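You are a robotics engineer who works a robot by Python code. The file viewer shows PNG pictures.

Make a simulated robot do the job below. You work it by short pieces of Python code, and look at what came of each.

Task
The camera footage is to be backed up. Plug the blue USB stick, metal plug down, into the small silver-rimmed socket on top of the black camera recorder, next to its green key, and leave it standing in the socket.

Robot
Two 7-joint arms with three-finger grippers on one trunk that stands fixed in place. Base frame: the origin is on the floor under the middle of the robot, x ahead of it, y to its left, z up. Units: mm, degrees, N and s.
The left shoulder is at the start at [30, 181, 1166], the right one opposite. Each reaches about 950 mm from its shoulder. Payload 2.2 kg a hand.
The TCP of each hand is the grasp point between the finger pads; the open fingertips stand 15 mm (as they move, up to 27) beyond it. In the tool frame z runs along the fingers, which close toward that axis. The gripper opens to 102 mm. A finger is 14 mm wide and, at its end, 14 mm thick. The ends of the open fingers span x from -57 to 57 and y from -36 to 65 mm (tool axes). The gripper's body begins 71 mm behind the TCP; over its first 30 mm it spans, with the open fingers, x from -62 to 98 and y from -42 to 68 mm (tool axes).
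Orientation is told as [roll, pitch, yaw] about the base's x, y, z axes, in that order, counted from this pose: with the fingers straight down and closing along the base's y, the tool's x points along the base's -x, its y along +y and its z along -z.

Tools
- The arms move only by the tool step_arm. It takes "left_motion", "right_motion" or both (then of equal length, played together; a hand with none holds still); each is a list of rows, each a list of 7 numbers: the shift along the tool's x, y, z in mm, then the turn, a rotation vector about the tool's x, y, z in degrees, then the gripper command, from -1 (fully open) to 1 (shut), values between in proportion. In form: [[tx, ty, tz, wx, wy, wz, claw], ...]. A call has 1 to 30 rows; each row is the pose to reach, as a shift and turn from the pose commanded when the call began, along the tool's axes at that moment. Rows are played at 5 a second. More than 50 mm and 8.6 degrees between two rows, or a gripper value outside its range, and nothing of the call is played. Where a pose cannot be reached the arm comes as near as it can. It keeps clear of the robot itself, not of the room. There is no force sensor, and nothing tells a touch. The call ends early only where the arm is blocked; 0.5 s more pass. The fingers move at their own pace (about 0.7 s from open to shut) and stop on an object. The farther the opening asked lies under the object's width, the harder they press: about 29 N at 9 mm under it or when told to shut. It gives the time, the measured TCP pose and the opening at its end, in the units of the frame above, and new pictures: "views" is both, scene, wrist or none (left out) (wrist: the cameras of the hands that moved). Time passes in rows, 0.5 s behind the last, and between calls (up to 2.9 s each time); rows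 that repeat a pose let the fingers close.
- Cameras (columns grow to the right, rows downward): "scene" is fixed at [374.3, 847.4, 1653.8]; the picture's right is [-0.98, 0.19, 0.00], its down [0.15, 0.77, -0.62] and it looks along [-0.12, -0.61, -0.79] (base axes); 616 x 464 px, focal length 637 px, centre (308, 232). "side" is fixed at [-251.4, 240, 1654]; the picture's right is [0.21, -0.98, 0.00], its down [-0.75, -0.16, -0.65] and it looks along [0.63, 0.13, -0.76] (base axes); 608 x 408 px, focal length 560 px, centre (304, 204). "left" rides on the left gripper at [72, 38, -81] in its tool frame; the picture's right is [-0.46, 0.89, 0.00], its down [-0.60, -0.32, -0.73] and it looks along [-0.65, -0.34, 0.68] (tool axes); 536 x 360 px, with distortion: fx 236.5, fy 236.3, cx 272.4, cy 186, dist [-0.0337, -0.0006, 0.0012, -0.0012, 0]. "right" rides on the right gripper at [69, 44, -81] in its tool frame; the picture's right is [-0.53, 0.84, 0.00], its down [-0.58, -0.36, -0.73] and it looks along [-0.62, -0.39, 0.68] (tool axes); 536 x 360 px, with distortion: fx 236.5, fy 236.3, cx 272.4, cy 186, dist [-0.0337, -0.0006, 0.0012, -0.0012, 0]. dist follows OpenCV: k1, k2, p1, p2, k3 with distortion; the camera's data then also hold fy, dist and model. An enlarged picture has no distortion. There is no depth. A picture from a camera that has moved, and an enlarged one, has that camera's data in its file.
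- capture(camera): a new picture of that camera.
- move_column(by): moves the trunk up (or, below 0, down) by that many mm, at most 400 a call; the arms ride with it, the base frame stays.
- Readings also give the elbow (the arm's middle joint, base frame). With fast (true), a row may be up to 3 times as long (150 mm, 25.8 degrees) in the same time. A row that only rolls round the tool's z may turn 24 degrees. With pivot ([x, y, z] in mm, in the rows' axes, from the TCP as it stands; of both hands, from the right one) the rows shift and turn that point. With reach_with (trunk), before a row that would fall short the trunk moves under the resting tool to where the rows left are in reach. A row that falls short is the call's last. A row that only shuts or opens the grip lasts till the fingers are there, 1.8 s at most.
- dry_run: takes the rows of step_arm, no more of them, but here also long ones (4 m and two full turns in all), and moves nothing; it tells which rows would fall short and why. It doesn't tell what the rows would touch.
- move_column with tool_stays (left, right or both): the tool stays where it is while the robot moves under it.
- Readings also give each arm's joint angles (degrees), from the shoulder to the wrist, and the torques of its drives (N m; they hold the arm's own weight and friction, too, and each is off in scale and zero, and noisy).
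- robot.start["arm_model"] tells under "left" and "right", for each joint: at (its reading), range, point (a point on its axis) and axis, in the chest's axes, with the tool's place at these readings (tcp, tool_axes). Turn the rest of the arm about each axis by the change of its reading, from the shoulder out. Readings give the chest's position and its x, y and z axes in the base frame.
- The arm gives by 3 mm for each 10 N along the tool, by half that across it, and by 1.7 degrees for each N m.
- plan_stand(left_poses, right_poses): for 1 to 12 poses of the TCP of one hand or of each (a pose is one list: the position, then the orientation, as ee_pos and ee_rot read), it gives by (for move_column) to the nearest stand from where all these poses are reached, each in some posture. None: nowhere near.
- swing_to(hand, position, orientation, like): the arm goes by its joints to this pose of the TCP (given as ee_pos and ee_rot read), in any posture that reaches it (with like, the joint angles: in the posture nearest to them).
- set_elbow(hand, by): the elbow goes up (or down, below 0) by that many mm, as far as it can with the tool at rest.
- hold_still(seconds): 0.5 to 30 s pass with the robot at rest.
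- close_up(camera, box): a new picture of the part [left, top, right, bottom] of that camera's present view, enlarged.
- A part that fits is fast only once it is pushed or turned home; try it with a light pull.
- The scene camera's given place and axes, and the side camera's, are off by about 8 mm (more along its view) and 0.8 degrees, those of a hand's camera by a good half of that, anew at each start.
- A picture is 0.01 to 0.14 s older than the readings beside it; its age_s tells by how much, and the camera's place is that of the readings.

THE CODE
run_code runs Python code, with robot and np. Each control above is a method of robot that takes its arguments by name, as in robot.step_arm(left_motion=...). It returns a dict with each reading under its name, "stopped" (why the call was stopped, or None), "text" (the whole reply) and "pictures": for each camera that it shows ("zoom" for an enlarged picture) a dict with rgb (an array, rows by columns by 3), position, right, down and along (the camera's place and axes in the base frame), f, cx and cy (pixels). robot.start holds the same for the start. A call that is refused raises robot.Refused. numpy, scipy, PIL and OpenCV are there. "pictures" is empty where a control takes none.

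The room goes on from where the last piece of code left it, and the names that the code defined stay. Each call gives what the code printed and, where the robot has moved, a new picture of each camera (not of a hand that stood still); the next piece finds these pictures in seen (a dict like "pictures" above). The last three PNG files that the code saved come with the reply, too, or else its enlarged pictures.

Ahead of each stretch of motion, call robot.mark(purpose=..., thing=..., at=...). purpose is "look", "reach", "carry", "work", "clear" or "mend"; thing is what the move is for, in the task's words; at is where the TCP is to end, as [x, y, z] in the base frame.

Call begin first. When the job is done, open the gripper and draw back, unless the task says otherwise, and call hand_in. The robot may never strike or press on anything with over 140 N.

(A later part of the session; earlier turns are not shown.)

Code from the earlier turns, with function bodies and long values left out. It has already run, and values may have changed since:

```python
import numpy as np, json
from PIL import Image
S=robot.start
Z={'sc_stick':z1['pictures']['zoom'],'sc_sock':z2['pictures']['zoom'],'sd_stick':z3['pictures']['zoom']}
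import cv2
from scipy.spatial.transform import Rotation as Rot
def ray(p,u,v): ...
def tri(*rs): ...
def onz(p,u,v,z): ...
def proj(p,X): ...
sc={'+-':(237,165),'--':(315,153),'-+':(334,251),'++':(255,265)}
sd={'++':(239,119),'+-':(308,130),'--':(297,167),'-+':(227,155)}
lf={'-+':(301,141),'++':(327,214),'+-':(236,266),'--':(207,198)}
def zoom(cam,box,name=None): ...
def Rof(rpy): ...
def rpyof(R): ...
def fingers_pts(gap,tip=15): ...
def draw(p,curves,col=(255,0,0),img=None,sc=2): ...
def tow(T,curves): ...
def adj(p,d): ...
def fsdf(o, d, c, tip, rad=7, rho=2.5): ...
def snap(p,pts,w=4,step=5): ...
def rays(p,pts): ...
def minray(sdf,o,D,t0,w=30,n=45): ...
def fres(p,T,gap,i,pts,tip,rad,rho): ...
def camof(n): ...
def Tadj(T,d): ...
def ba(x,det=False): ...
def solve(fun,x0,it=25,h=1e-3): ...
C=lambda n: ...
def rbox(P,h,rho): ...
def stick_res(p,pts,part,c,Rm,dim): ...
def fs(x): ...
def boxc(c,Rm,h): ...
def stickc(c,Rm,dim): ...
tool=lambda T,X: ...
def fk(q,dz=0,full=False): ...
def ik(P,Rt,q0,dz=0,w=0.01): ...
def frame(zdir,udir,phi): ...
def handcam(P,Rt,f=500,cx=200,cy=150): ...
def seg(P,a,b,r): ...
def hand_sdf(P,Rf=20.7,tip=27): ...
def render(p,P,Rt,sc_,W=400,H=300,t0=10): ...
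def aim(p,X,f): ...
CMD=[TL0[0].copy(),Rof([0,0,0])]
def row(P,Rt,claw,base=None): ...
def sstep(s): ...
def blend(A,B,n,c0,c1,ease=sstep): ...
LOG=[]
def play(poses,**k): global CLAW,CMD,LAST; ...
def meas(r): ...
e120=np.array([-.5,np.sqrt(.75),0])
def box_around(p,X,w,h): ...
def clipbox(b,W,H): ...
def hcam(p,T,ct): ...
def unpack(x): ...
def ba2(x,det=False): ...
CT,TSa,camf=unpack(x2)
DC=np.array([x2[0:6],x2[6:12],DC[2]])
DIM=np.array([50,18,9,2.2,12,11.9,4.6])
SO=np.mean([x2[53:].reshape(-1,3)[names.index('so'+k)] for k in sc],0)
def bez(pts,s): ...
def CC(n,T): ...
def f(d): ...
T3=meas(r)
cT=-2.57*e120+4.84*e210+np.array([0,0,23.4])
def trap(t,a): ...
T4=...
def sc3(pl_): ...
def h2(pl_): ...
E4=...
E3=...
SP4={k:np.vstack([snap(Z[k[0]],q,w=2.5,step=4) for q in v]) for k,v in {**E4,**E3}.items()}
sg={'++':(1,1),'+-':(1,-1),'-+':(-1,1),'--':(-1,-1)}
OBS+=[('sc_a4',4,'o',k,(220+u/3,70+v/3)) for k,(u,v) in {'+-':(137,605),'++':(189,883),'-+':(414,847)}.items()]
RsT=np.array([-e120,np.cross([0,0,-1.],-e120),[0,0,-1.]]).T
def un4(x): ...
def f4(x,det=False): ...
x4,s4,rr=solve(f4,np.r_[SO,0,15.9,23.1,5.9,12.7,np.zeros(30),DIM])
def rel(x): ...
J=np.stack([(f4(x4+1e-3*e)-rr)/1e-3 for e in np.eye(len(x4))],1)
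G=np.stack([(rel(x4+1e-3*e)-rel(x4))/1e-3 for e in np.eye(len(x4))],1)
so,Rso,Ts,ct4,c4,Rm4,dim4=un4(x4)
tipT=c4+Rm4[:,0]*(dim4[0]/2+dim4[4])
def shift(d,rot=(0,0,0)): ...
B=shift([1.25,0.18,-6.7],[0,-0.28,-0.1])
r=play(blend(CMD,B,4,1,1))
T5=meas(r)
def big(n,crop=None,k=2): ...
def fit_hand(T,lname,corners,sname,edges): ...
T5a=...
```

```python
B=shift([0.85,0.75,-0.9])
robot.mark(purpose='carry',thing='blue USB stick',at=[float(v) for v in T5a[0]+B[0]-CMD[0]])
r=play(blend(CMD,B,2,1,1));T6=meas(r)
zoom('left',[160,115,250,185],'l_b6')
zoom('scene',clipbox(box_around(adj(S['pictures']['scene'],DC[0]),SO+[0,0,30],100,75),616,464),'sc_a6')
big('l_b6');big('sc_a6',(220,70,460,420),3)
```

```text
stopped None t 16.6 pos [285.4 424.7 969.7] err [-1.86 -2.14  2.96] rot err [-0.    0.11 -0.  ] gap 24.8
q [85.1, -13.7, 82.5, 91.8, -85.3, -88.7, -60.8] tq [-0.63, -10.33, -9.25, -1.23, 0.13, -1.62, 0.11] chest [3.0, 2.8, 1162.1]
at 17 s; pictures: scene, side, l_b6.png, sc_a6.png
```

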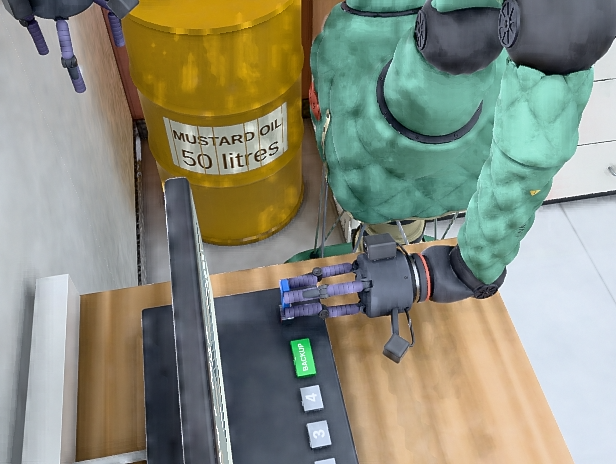

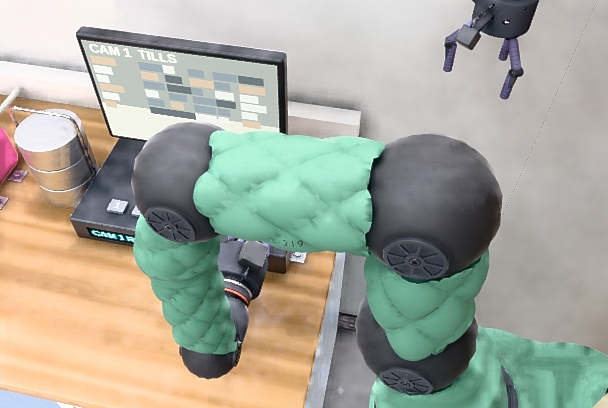

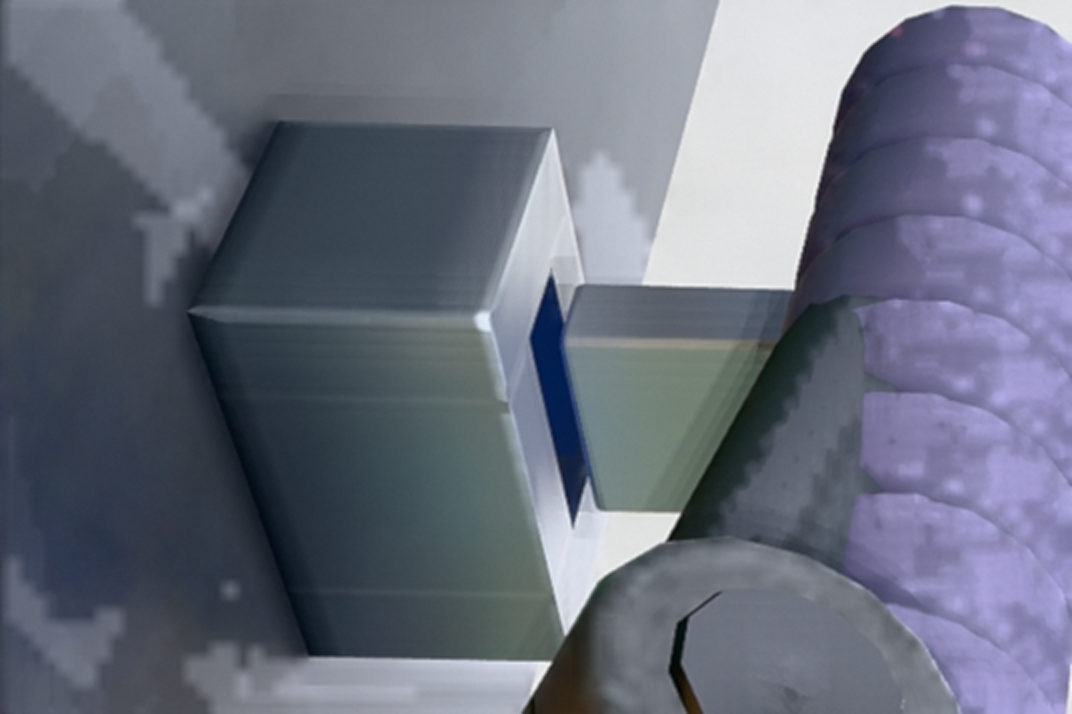

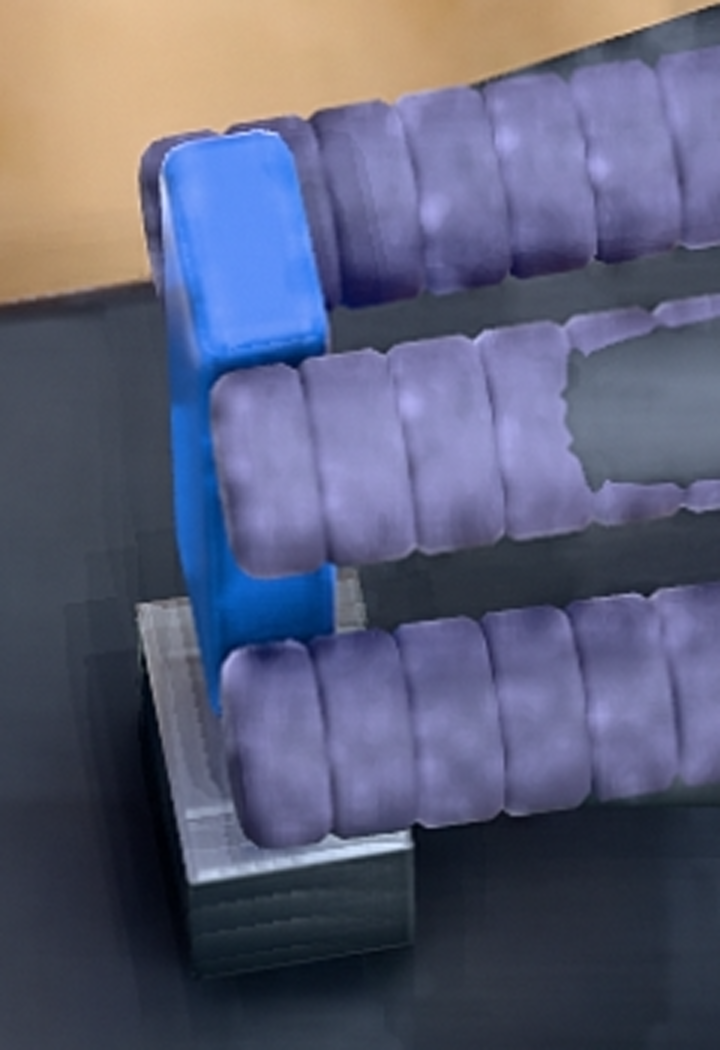

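```python
T6a,e6=fit_hand(T6,'l_b6',[('o','++',(553,128)),('o','-+',(490,316)),('s','++',(551,272)),('s','-+',(530,340)),('s','--',(574,527))],
  'sc_a6',[sc3([(169,340),(177,525)]),sc3([(181,558),(208,690)]),sc3([(334,575),(335,625)]),sc3([(186,138),(216,134)]),sc3([(296,170),(324,315)]),sc3([(160,185),(163,250)]),sc3([(232,132),(272,130)])])
for rr_ in LOG[-3:]: print(rr_['text'])
```

```text
corr [-0.66  0.07 -1.22  0.13 -0.04  0.02] sd [0.04 0.08 0.06 0.09 0.08 0.11] chi 21.697079779132622 69
tip - socket, turn needed [ 0.95 -0.68  0.92 -0.32  0.12 -0.1 ]
time_s: 14.7
left_ee_pos: [283.7, 425.6, 976.6]
left_ee_rot: [89.8, -30.2, -89.9]
left_finger_gap: 24.8
left_joint angles: [85.5, -15.4, 81.7, 93.4, -85.7, -88.4, -59.9]
left_joint torques: [-0.66, -9.55, -9.17, -1.71, 0.19, -1.68, 0.0]
left_elbow: [39.2, 388.5, 1326.9]
right_ee_pos: [525.2, 105.9, 1133.3]
right_ee_rot: [-0.1, 0.1, 0.2]
right_finger_gap: 99.8
right_joint angles: [-34.4, 43.7, -0.2, 79.1, -17.5, 70.0, 42.2]
right_joint torques: [-4.42, -20.17, -13.43, -8.03, 0.01, -0.21, -0.25]
right_elbow: [264.6, -113.2, 1449.2]
left joints allow a turn about the tool's z of: [110.0, -250.0]
trunk travel left (down, up): [-250.0, 290.0]
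chest position: [2.9, 2.8, 1162.1]
chest axes: [[1.0, 0.0, -0.0021], [0.0, 1.0, -0.0018], [0.0021, 0.0018, 1.0]]
time_s: 15.7
left_ee_pos: [283.5, 424.9, 969.8]
left_ee_rot: [89.9, -30.2, -89.9]
left_finger_gap: 24.8
left_joint angles: [85.4, -14.1, 82.3, 92.3, -85.6, -88.5, -60.5]
left_joint torques: [-0.32, -9.51, -9.0, -1.71, 0.13, -1.63, -0.01]
left_elbow: [41.5, 389.4, 1317.4]
right_ee_pos: [525.3, 106.0, 1133.3]
right_ee_rot: [-0.1, 0.1, 0.2]
right_finger_gap: 99.8
right_joint angles: [-34.4, 43.7, -0.2, 79.1, -17.5, 70.0, 42.2]
right_joint torques: [-3.89, -20.73, -13.74, -8.05, 0.07, -0.22, -0.2]
right_elbow: [264.6, -113.2, 1449.2]
left joints allow a turn about the tool's z of: [110.0, -250.0]
trunk travel left (down, up): [-250.0, 290.0]
chest position: [3.0, 2.9, 1162.1]
chest axes: [[1.0, 0.0, -0.0021], [0.0, 1.0, -0.0018], [0.0021, 0.0018, 1.0]]
time_s: 16.6
left_ee_pos: [285.4, 424.7, 969.7]
left_ee_rot: [90.2, -30.0, -90.2]
left_finger_gap: 24.8
left_joint angles: [85.1, -13.7, 82.5, 91.8, -85.3, -88.7, -60.8]
left_joint torques: [-0.63, -10.33, -9.25, -1.23, 0.13, -1.62, 0.11]
left_elbow: [40.1, 389.3, 1313.5]
right_ee_pos: [525.2, 105.9, 1133.3]
right_ee_rot: [-0.1, 0.1, 0.2]
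right_finger_gap: 99.8
right_joint angles: [-34.4, 43.7, -0.2, 79.1, -17.5, 70.0, 42.2]
right_joint torques: [-4.02, -20.86, -13.49, -8.15, 0.04, -0.12, -0.22]
right_elbow: [264.6, -113.2, 1449.2]
left joints allow a turn about the tool's z of: [110.0, -250.0]
trunk travel left (down, up): [-250.0, 290.0]
chest position: [3.0, 2.8, 1162.1]
chest axes: [[1.0, 0.0, -0.0021], [0.0, 1.0, -0.0017], [0.0021, 0.0017, 1.0]]
at 17 s; pictures: none, as the robot has not moved
```

```python
zoom('left',[160,115,250,185],'l_b6b')
zoom('scene',clipbox(box_around(adj(S['pictures']['scene'],DC[0]),SO+[0,0,30],100,75),616,464),'sc_a6b')
def shiftof(a,b,box):
    A=cv2.cvtColor(Z[a]['rgb'],cv2.COLOR_RGB2GRAY).astype(np.float32);Bm=cv2.cvtColor(Z[b]['rgb'],cv2.COLOR_RGB2GRAY).astype(np.float32)
    l,t,r_,b_=box;W=np.array([[1,0,l],[0,1,t]],np.float32)
    cc,W=cv2.findTransformECC(A[t:b_,l:r_].copy(),Bm,W,cv2.MOTION_TRANSLATION);return W[:,2]-[l,t],cc
print(shiftof('l_b6','l_b6b',(80,45,280,335)),shiftof('sc_a6','sc_a6b',(260,100,450,340)))
for n in('l_b4','l_b5','l_b6','l_b6b'): print(n,Z[n]['position'],Z[n]['age_s'])
for rr_ in LOG[-3:]:
    P,Rt=fk(np.array(rr_['left_joint angles'],float));print(P+Rt@tipT)
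```

```text
(array([-0.05,  0.02]), 0.9997408061487401) (array([-0.01, -0.01]), 0.9998658344758437)
l_b4 [202.6 505.6 972.4] 0.05
l_b5 [203.2 505.9 966.9] 0.023
l_b6 [204.4 505.2 965.1] 0.054
l_b6b [204.4 505.2 965.1] 0.054
[308.69 421.48 938.9 ]
[309.34 419.68 932.09]
[311.17 420.11 931.23]
at 17 s; pictures: l_b6b.png, sc_a6b.png
```

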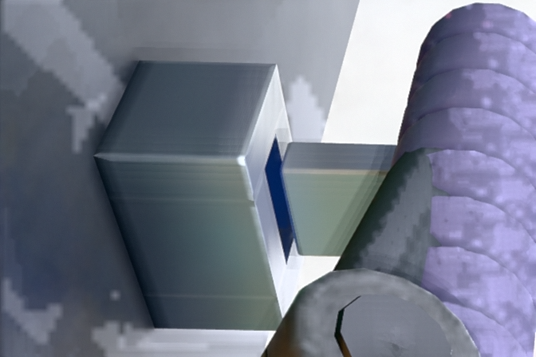

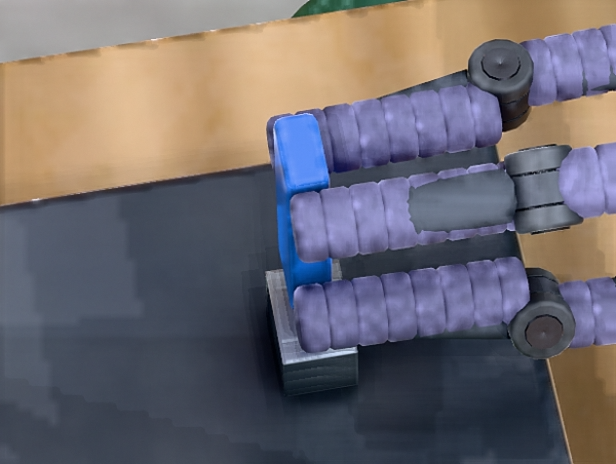

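```python
B=shift([-0.75,0.7,-0.2])
robot.mark(purpose='carry',thing='blue USB stick',at=[float(v) for v in T6a[0]+B[0]-CMD[0]])
r=play(blend(CMD,B,2,1,1));T7=meas(r)
def look(i):
    zoom('left',[160,115,250,185],f'l_b{i}')
    zoom('scene',clipbox(box_around(adj(S['pictures']['scene'],DC[0]),SO+[0,0,30],100,75),616,464),f'sc_a{i}')
    big(f'l_b{i}');big(f'sc_a{i}',(220,70,460,420),3)
look(7)
print(shiftof('l_b6','l_b7',(80,45,260,335)),shiftof('sc_a6','sc_a7',(270,105,450,260)))
```

```text
stopped None t 17.1 pos [285.2 424.8 968.3] err [-1.31 -2.74  1.76] rot err [-0.    0.11 -0.  ] gap 24.8
q [85.3, -13.5, 82.4, 91.6, -85.5, -88.7, -60.7] tq [-0.09, -10.39, -9.41, -1.04, 0.13, -1.71, 0.05] chest [2.9, 2.9, 1162.1]
(array([11.85,  4.4 ]), 0.9791818593712145) (array([3.55, 6.65]), 0.9363969476027649)
at 17 s; pictures: scene, side, l_b7.png, sc_a7.png
```

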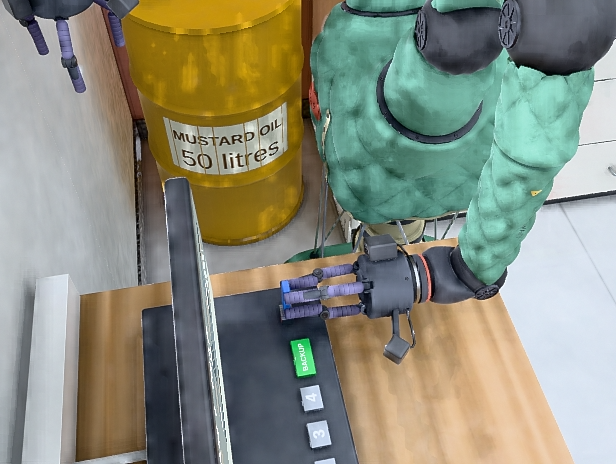

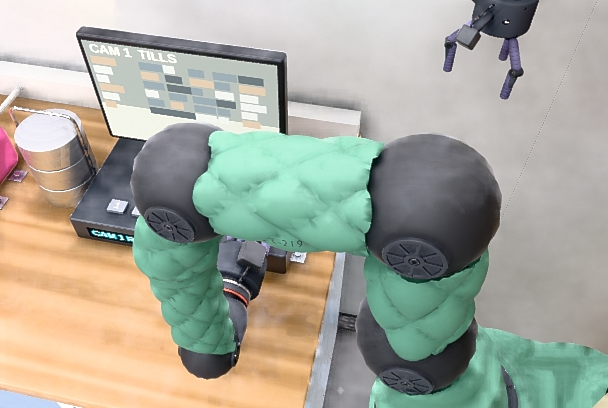

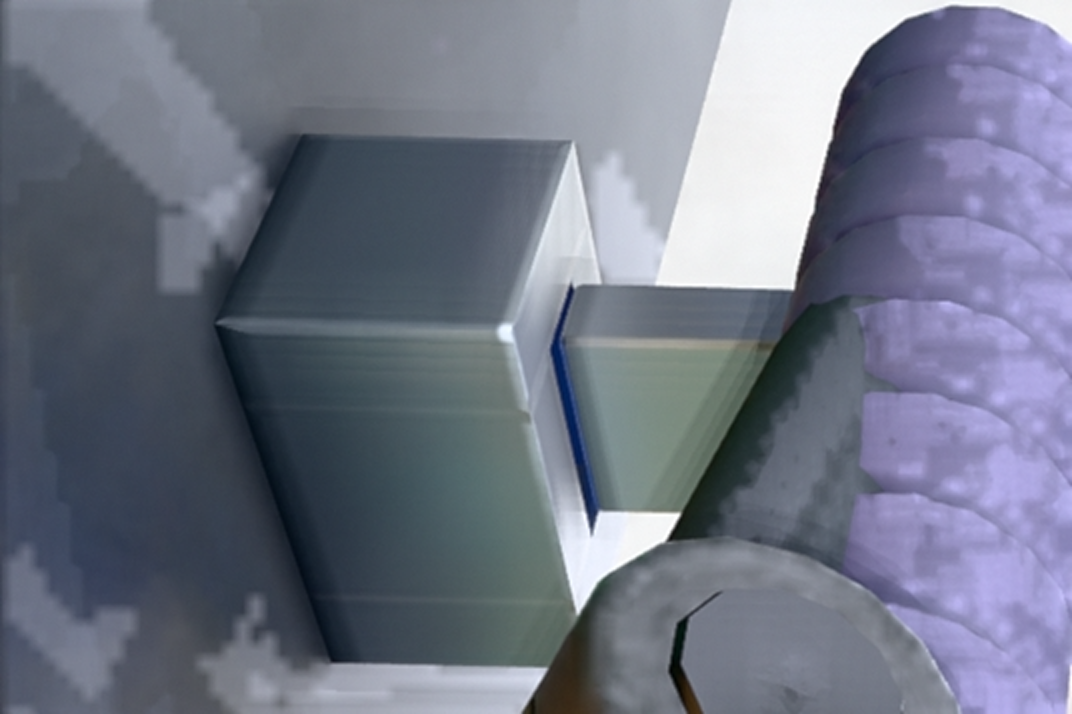

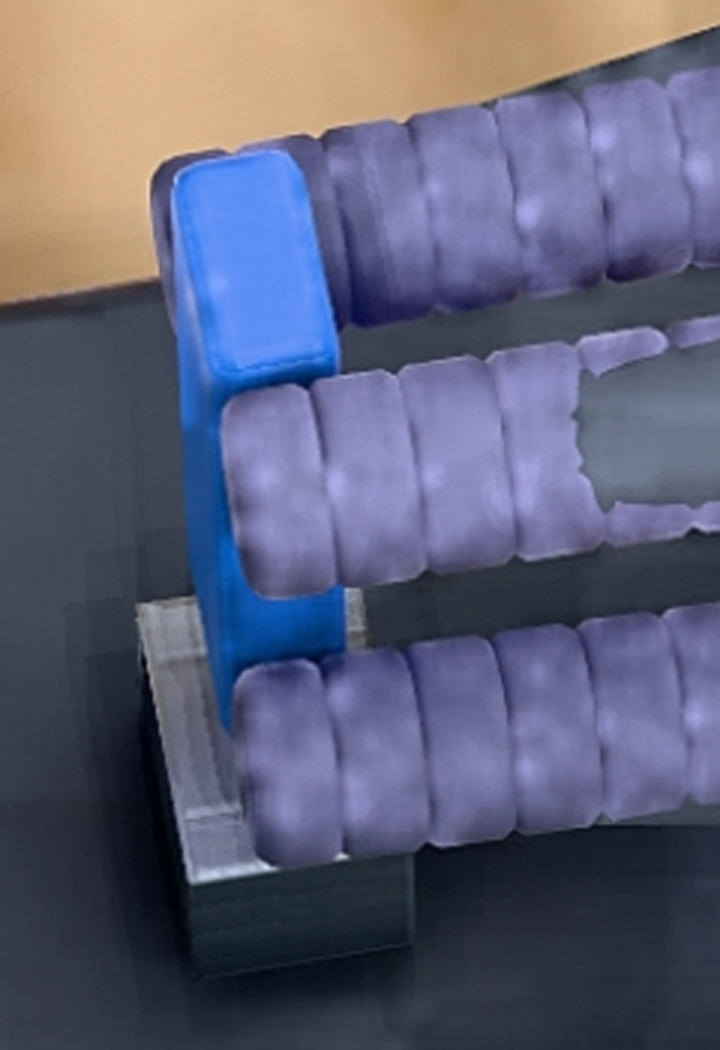

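```python
def edges_at(du,dv): return [sc3([(u+du,v+dv) for u,v in e]) for e in [[(169,340),(177,525)],[(181,558),(208,690)],[(334,575),(335,625)],[(186,138),(216,134)],[(296,170),(324,315)],[(160,185),(163,250)],[(232,132),(272,130)]]]
T7a,e7=fit_hand(T7,'l_b7',[('o','++',(573,141)),('o','-+',(511,327)),('s','++',(571,283)),('s','-+',(551,349)),('s','--',(593,535))],'sc_a7',edges_at(10.6,20))
```

```text
corr [-1.02  1.06 -0.5   0.14  0.04  0.04] sd [0.04 0.08 0.06 0.09 0.08 0.11] chi 20.515905331261166 67
tip - socket, turn needed [ 0.34  0.43  0.21 -0.32  0.05 -0.12]
at 17 s; pictures: none, as the robot has not moved
```

```python
B1=shift([-0.2,-0.3,-0.5]);B2=shift([-0.25,-0.3,-1.7]);B=shift([-0.25,-0.3,-3.2])
robot.mark(purpose='work',thing='blue USB stick into the socket',at=[float(v) for v in T7a[0]+[-0.3,-0.4,-12.2]])
r=play([(*B1,1),(*B2,1),(*B,1)]);T8=meas(r)
look(8)
print(shiftof('l_b7','l_b8',(100,55,270,335)),shiftof('sc_a7','sc_a8',(270,105,450,260)))
```

```text
stopped None t 18.0 pos [285.2 426.5 965.6] err [-1.06 -0.74  2.26] rot err [-0.1   0.02  0.15] gap 24.8
q [85.3, -12.9, 82.6, 91.1, -85.5, -88.7, -60.9] tq [0.2, -9.91, -8.92, -1.72, 0.08, -1.69, -0.02] chest [3.0, 2.9, 1162.1]
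(array([24.92,  0.15]), 0.9648118035244959) (array([0.23, 5.85]), 0.9546495576018512)
at 18 s; pictures: scene, side, l_b8.png, sc_a8.png
```

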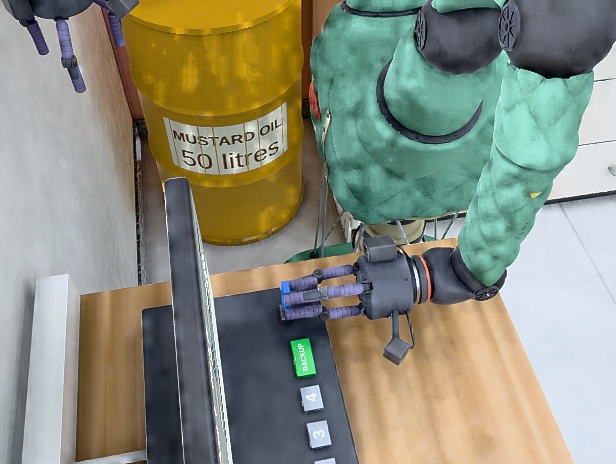

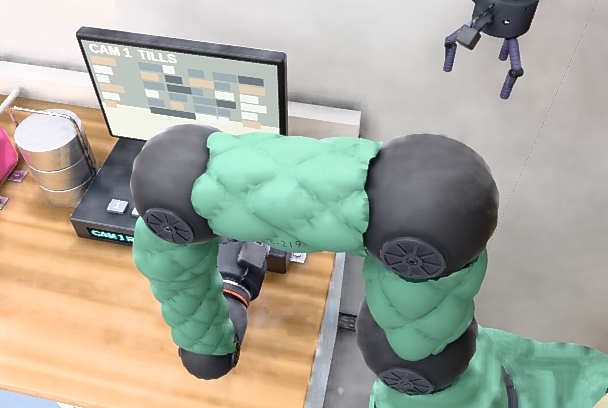

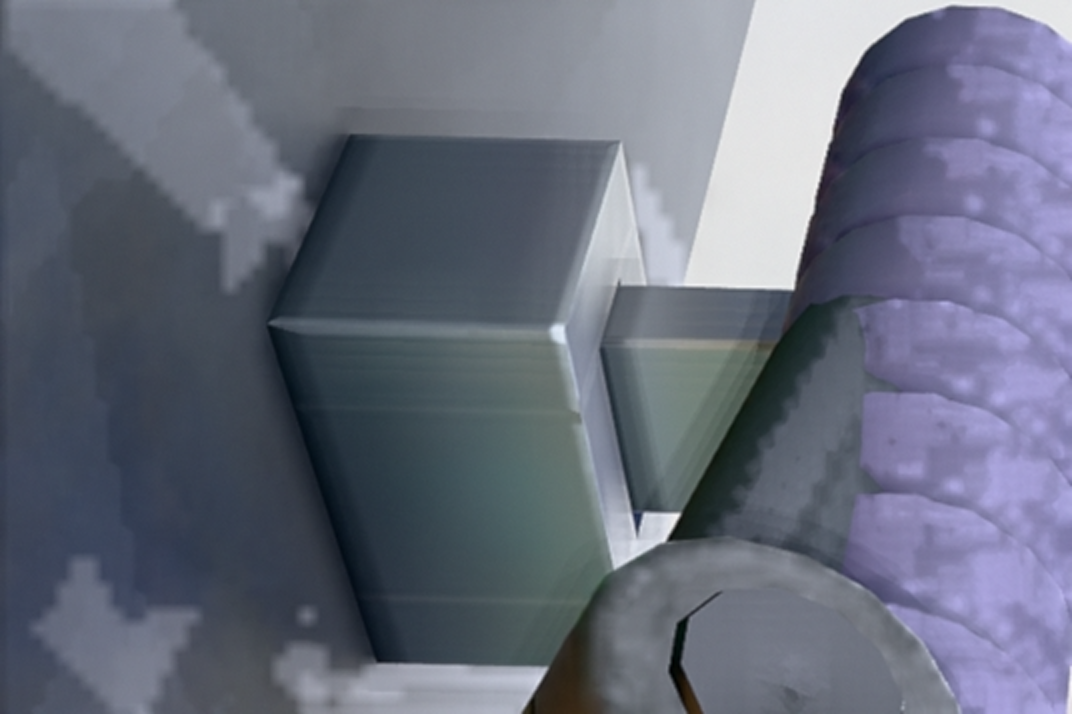

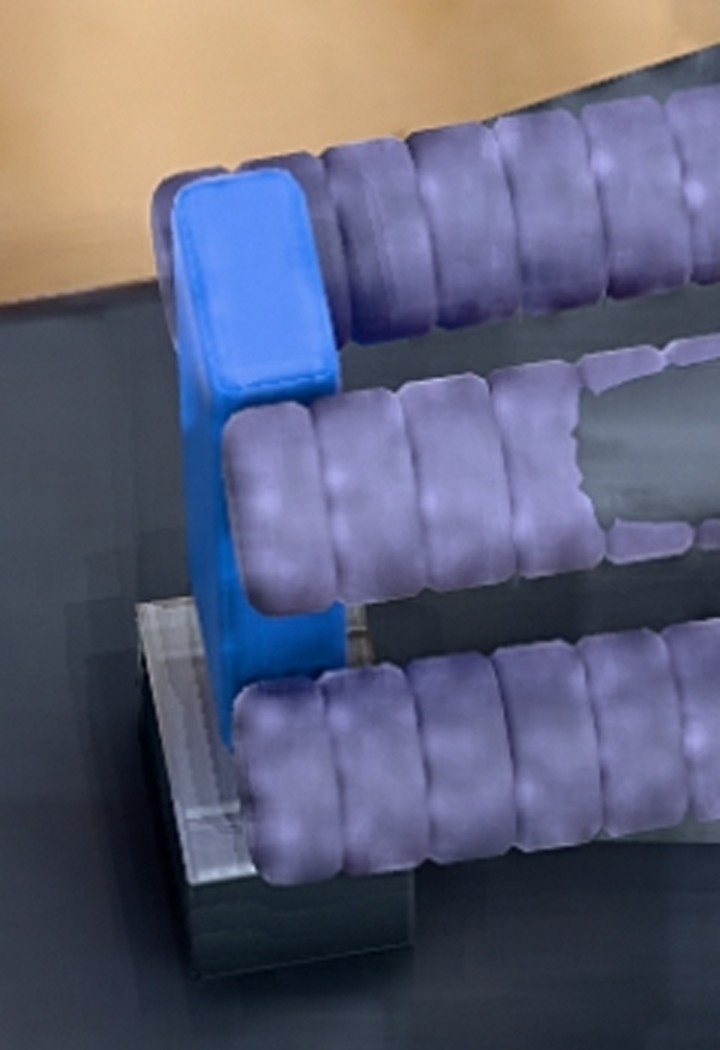

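```python
T8a,e8=fit_hand(T8,'l_b8',[('o','++',(621,141)),('o','-+',(563,327)),('s','++',(619,281)),('s','--',(637,537))],'sc_a8',edges_at(11.3,37.5))
dz=-(12+e8[2])-1.0;print('push',dz)
robot.mark(purpose='work',thing='blue USB stick into the socket',at=[float(v) for v in T8a[0]+[-0.3,-0.3,dz+1]])
ps=[(*shift([-0.3*min(1,i/2),-0.3*min(1,i/2),dz*trap(i/7,0.25)]),1) for i in range(1,8)]
r=play(ps);T9=meas(r)
look(9)
zoom('left',[60,60,380,275],'l_w9')
```

```text
corr [-1.05 -0.7  -0.28  0.14  0.08  0.03] sd [0.04 0.08 0.06 0.09 0.08 0.11] chi 20.500956559120016 65
tip - socket, turn needed [ 0.36  0.35 -2.24 -0.22  0.09 -0.26]
push -10.755666603356076
stopped None t 19.6 pos [284.6 425.8 957.7] err [-1.36 -1.14  5.11] rot err [-0.1  -0.24  0.1 ] gap 24.8
q [85.5, -10.8, 83.2, 89.1, -85.7, -89.2, -61.7] tq [0.79, -8.6, -7.39, -1.23, 0.21, -0.01, -0.13] chest [2.6, 2.4, 1162.2]
at 20 s; pictures: scene, left, side, l_b9.png, sc_a9.png, l_w9.png
```

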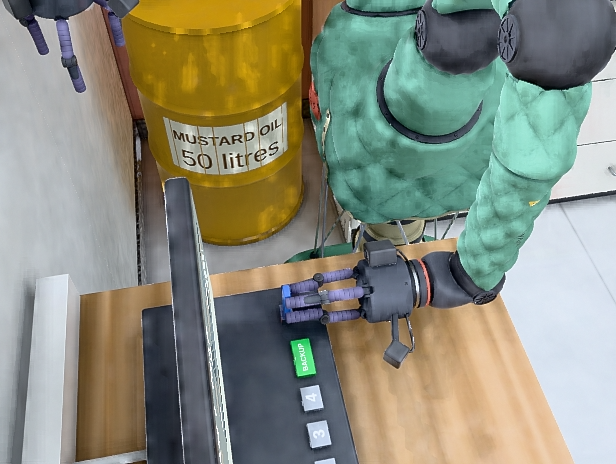

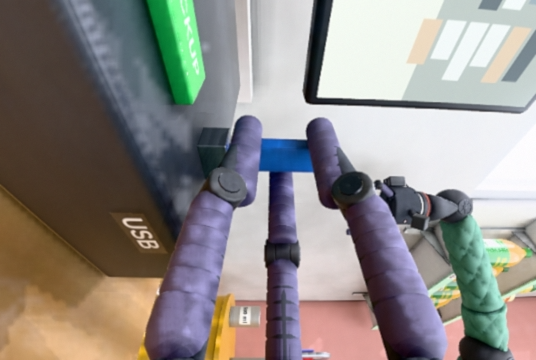

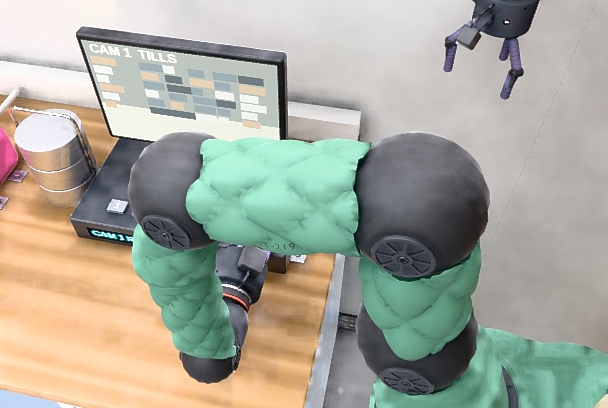

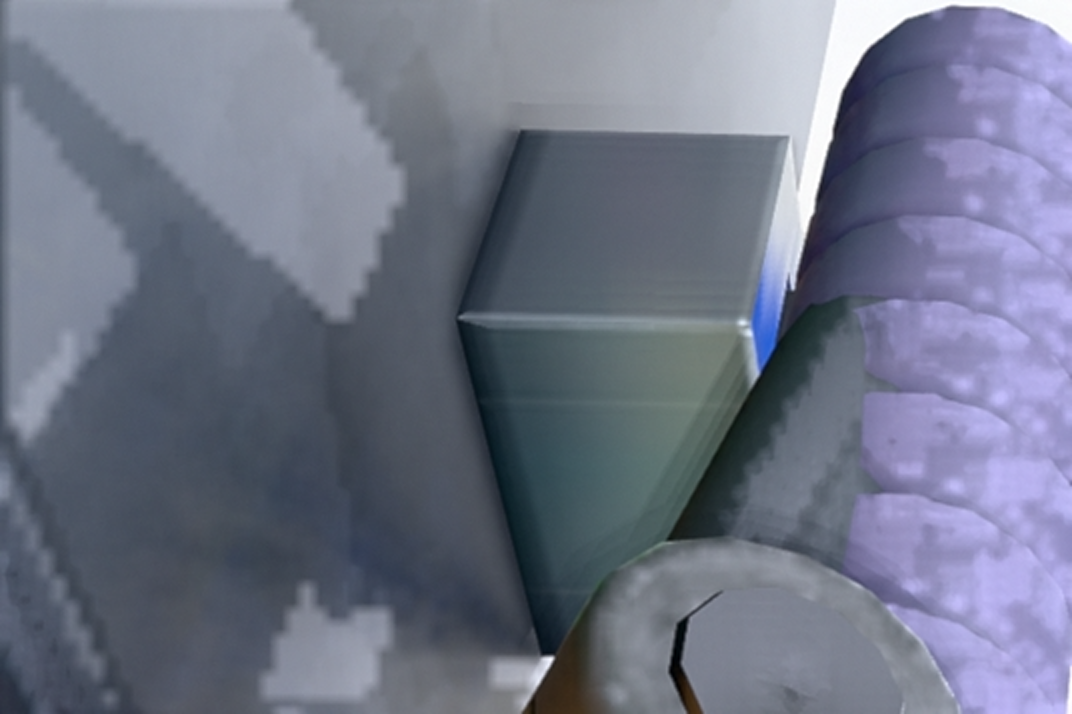

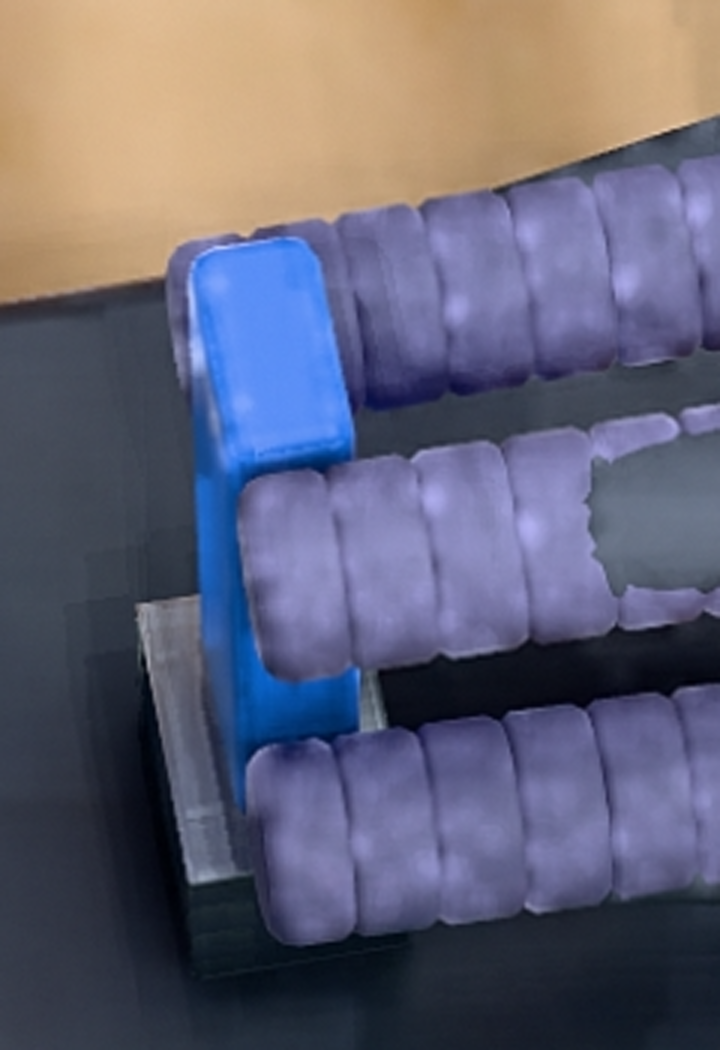

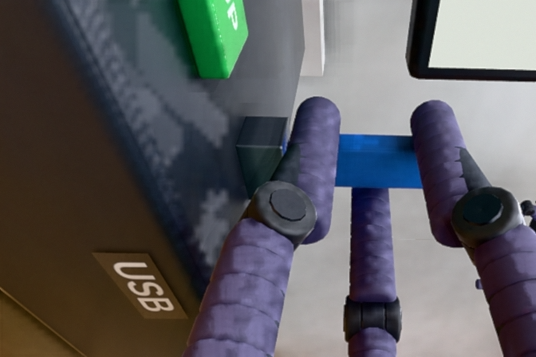

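```python
cm=hcam(Z['l_b8'],T8a,ct4)
def basez(cm,k,uv):
    o,d=ray(cm,uv[0]/2,uv[1]/2);c=so+Rso@np.r_[np.array(sg[k])*x4[4:6]/2,0];t=((c-o)[:2]@d[:2])/(d[:2]@d[:2]);return (o+t*d)-c
print('socket base',basez(cm,'-+',(269,323)),basez(cm,'--',(377,661)),basez(cm,'++',(349,134)))
T9a,e9=fit_hand(T9,'l_b9',[('o','++',(791,137)),('o','-+',(750,321))],'sc_a9',edges_at(27,107))
cm=hcam(Z['l_b9'],T9a,ct4)
print('socket base',basez(cm,'-+',(458,319)),basez(cm,'--',(541,654)),basez(cm,'++',(521,129)))
print('slip in grip',shiftof('l_b8','l_b9',(405,20,520,260)))
zoom('left',[185,95,380,225],'l_c9')
Image.fromarray(draw(hcam(Z['l_c9'],T9a,ct4),stickc(T9a[0]+T9a[1]@c4,T9a[1]@Rm4,dim4))).save('o.png')
```

```text
socket base [ -0.04  -0.05 -13.87] [  0.07   0.06 -14.05] [  0.     0.   -14.09]
corr [-1.27  0.03 -1.26 -0.01  0.13  0.04] sd [0.04 0.08 0.07 0.1  0.08 0.11] chi 12.184016446254166 62
tip - socket, turn needed [ -0.33   0.27 -11.02  -0.08   0.3   -0.22]
socket base [ -0.09  -0.12 -13.9 ] [  0.08   0.07 -14.03] [  0.01   0.02 -14.06]
slip in grip (array([0.03, 0.05]), 0.9930109587583715)
at 20 s; pictures: l_c9.png, o.png
```

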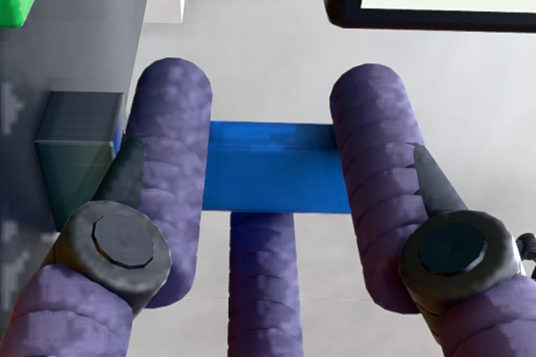

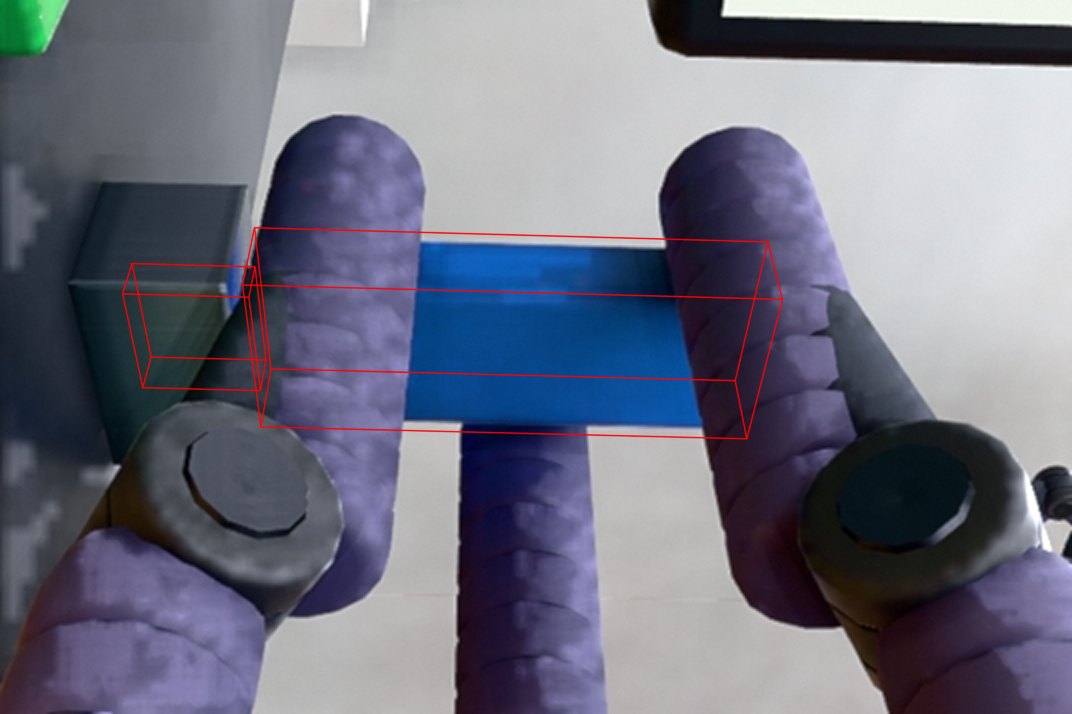

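```python
robot.mark(purpose='work',thing='blue USB stick into the socket',at=[float(v) for v in T9a[0]+[0,0,-1]])
ps=[(*shift([0.1,0,-3.8*s]),1) for s in(0.35,0.75,1)]
r=play(ps);T10=meas(r)
look(10)
print(shiftof('l_b9','l_b10',(215,55,385,190)),shiftof('sc_a9','sc_a10',(270,140,330,215)))
```

```text
stopped None t 20.5 pos [284.3 425.9 957.4] err [-1.76 -1.04  8.61] rot err [-0.01 -0.85 -0.05] gap 24.8
q [85.5, -10.1, 83.3, 88.3, -85.9, -89.8, -61.7] tq [2.14, -6.34, -4.88, -1.1, 0.37, 2.45, -0.17] chest [1.8, 0.9, 1163.1]
(array([0.89, 0.87]), 0.9920412311887944) (array([2.96, 0.09]), 0.9340900856281512)
at 20 s; pictures: scene, side, l_b10.png, sc_a10.png
```

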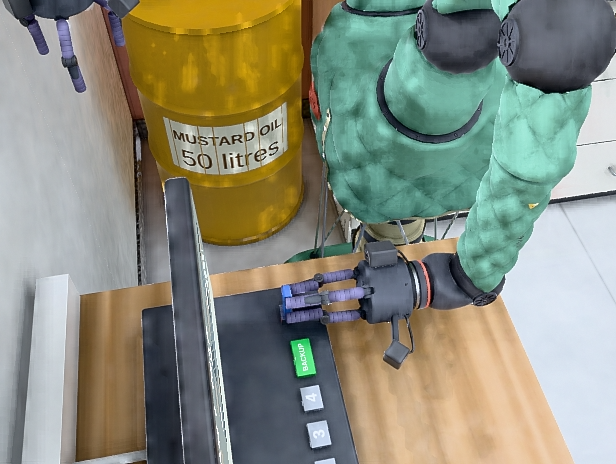

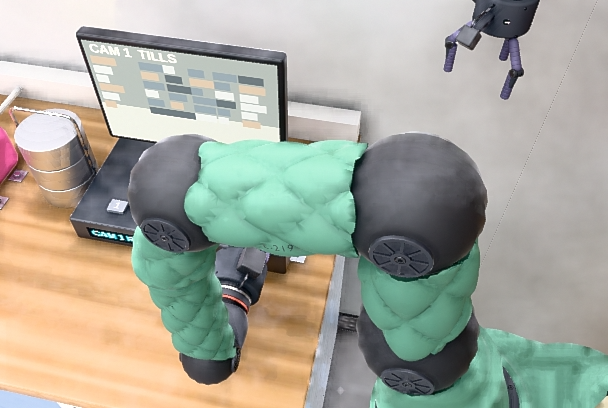

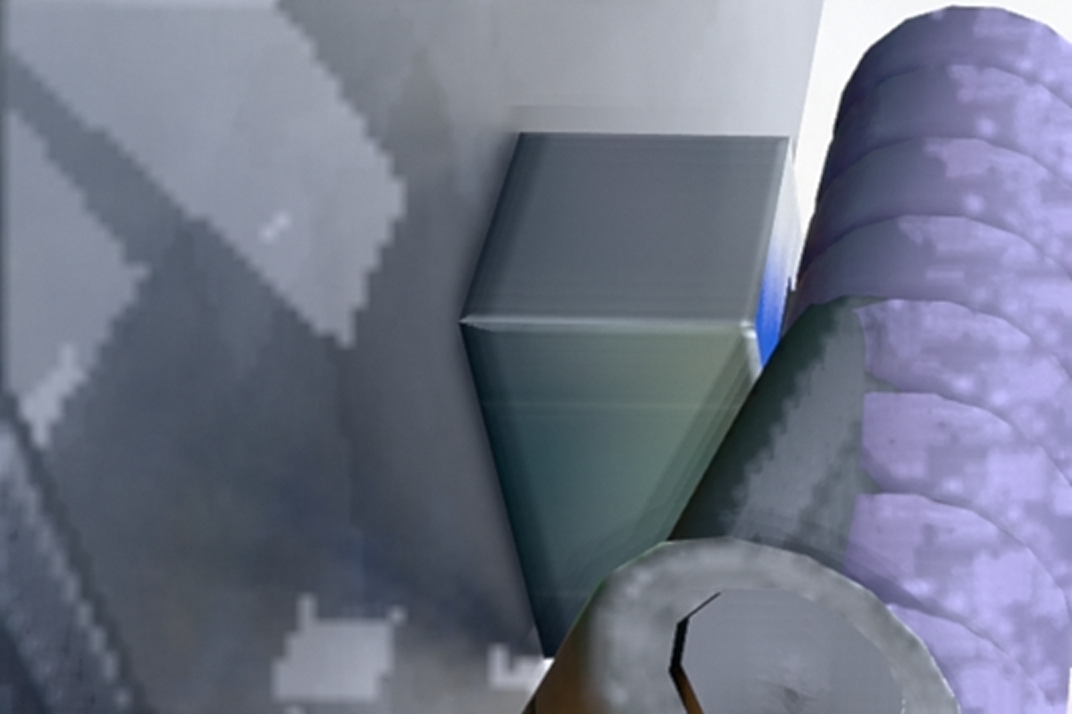

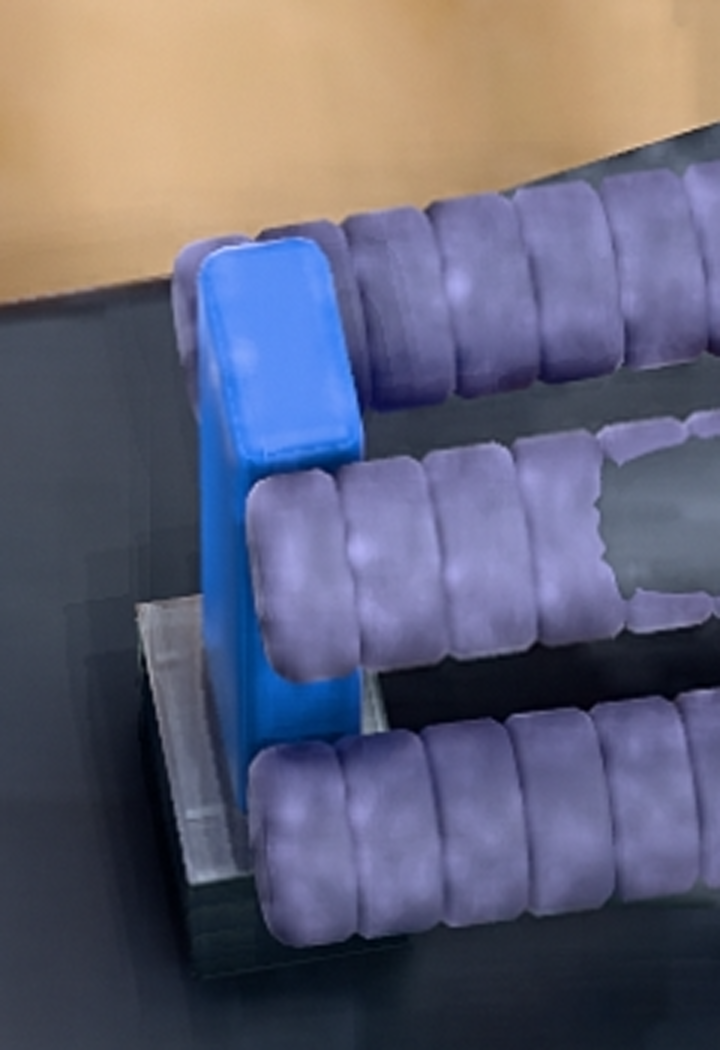

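```python
p=Z['sc_sock'];Image.fromarray(np.clip(cv2.resize(p['rgb'][145:275,225:345],None,fx=6,fy=6,interpolation=cv2.INTER_CUBIC)*1.6,0,255).astype(np.uint8)).save('slot.png')
cs=adj(p,DC[0]);print({d:np.round((proj(cs,so+[0,-6.2,-d])-[225,145])*6).tolist() for d in(0,9,11,12,14)})
robot.mark(purpose='work',thing='blue USB stick, light pull to test the seat',at=[float(v) for v in T9a[0]])
ps=[(*shift([0,0,7.3*s]),1) for s in(0.25,0.6,0.88,1)]
r=play(ps);T11=meas(r)
look(11)
print(shiftof('l_b9','l_b11',(215,55,385,190)),shiftof('sc_a9','sc_a11',(270,140,330,215)))
```

```text
{0: [329.0, 218.0], 9: [334.0, 357.0], 11: [335.0, 388.0], 12: [336.0, 403.0], 14: [337.0, 434.0]}
stopped None t 21.5 pos [284.2 425.8 958. ] err [-1.86 -1.14  1.91] rot err [-0.2   0.19  0.15] gap 24.8
q [85.3, -11.4, 83.0, 89.8, -85.5, -88.7, -61.5] tq [-0.56, -10.77, -9.61, -1.26, 0.14, -1.75, 0.09] chest [2.5, 2.1, 1162.5]
(array([-10.68,   5.47]), 0.980463548929152) (array([-3.98, -0.39]), 0.943716142881946)
at 22 s; pictures: scene, side, slot.png, l_b11.png, sc_a11.png
```

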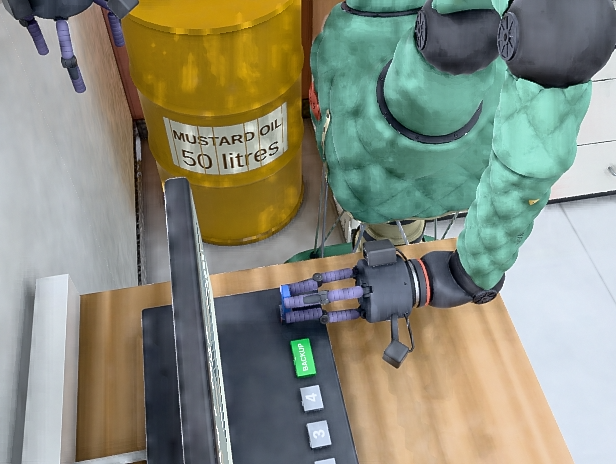

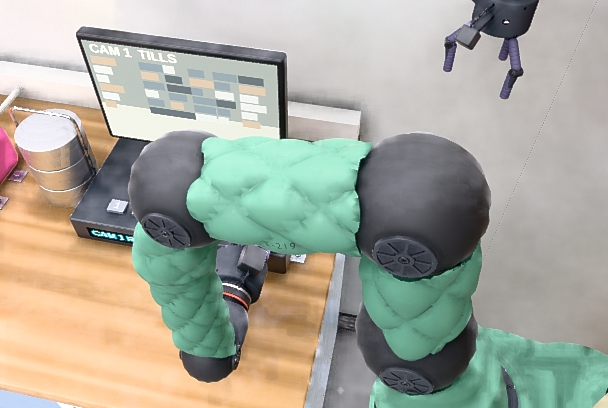

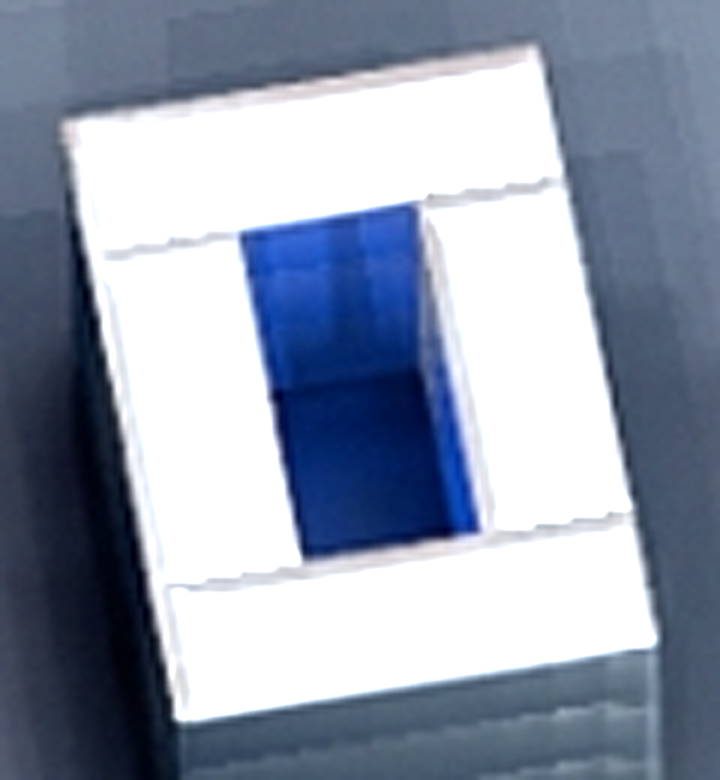

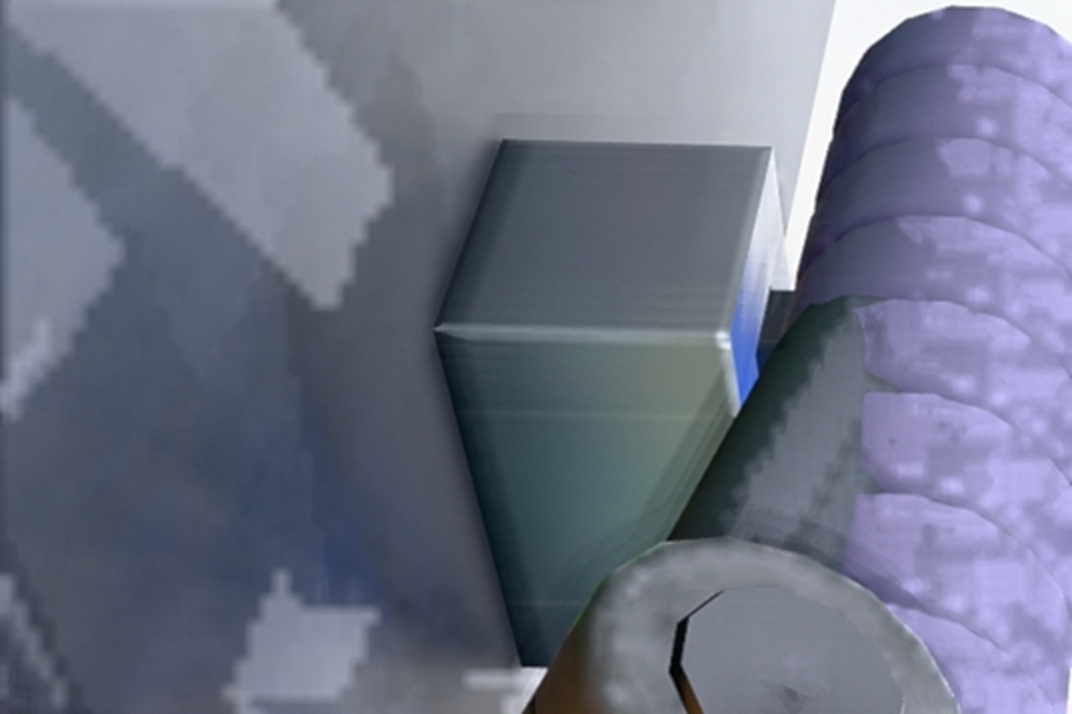

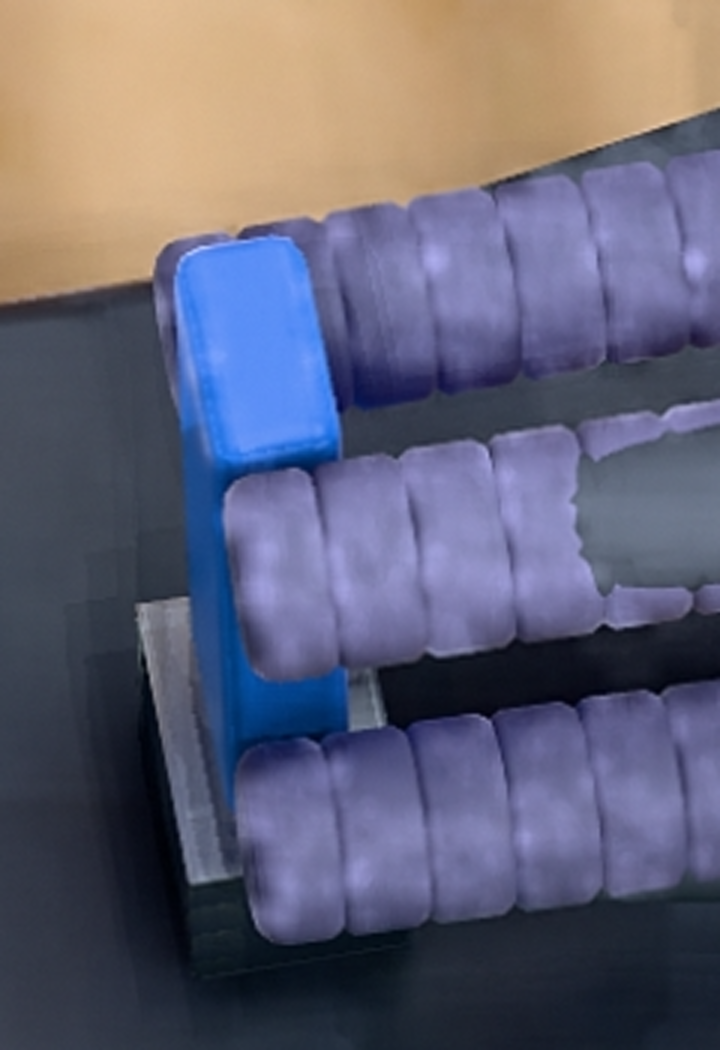

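```python
robot.mark(purpose='work',thing='blue USB stick into the socket',at=[float(v) for v in T9a[0]])
B1=shift([-0.1,-0.15,-1.4]);B=shift([-0.15,-0.25,-2.6])
r=play([(*B1,1),(*B,1)])
zoom('left',[160,115,250,185],'l_b12');sh,cc=shiftof('l_b9','l_b12',(215,55,385,190));print('vs seated',sh,cc)
if abs(sh[0])<2.5:
    robot.mark(purpose='clear',thing='blue USB stick',at=[float(v) for v in T9a[0]])
    r=play([(CMD[0],CMD[1],0.34)])
look(13)
zoom('left',[185,95,380,225],'l_c13')
```

```text
stopped None t 22.2 pos [285.2 425.2 956.4] err [-0.71 -1.49  2.91] rot err [-0.   -0.15  0.05] gap 24.8
q [85.3, -10.8, 83.2, 89.2, -85.6, -89.1, -61.7] tq [0.67, -9.2, -7.6, -1.43, 0.22, -0.32, -0.01] chest [2.2, 1.7, 1162.7]
vs seated [-1.66 -0.44] 0.9944721032960171
stopped None t 23.1 pos [284.7 425.7 955.8] err [-1.21 -0.99  2.31] rot err [-0.1   0.02  0.05] gap 31.5
q [85.4, -10.7, 83.2, 89.2, -85.8, -88.9, -61.7] tq [0.16, -10.77, -9.26, -1.11, 0.05, -1.62, 0.04] chest [2.4, 2.1, 1162.6]
at 23 s; pictures: scene, left, side, l_b13.png, sc_a13.png, l_c13.png
```

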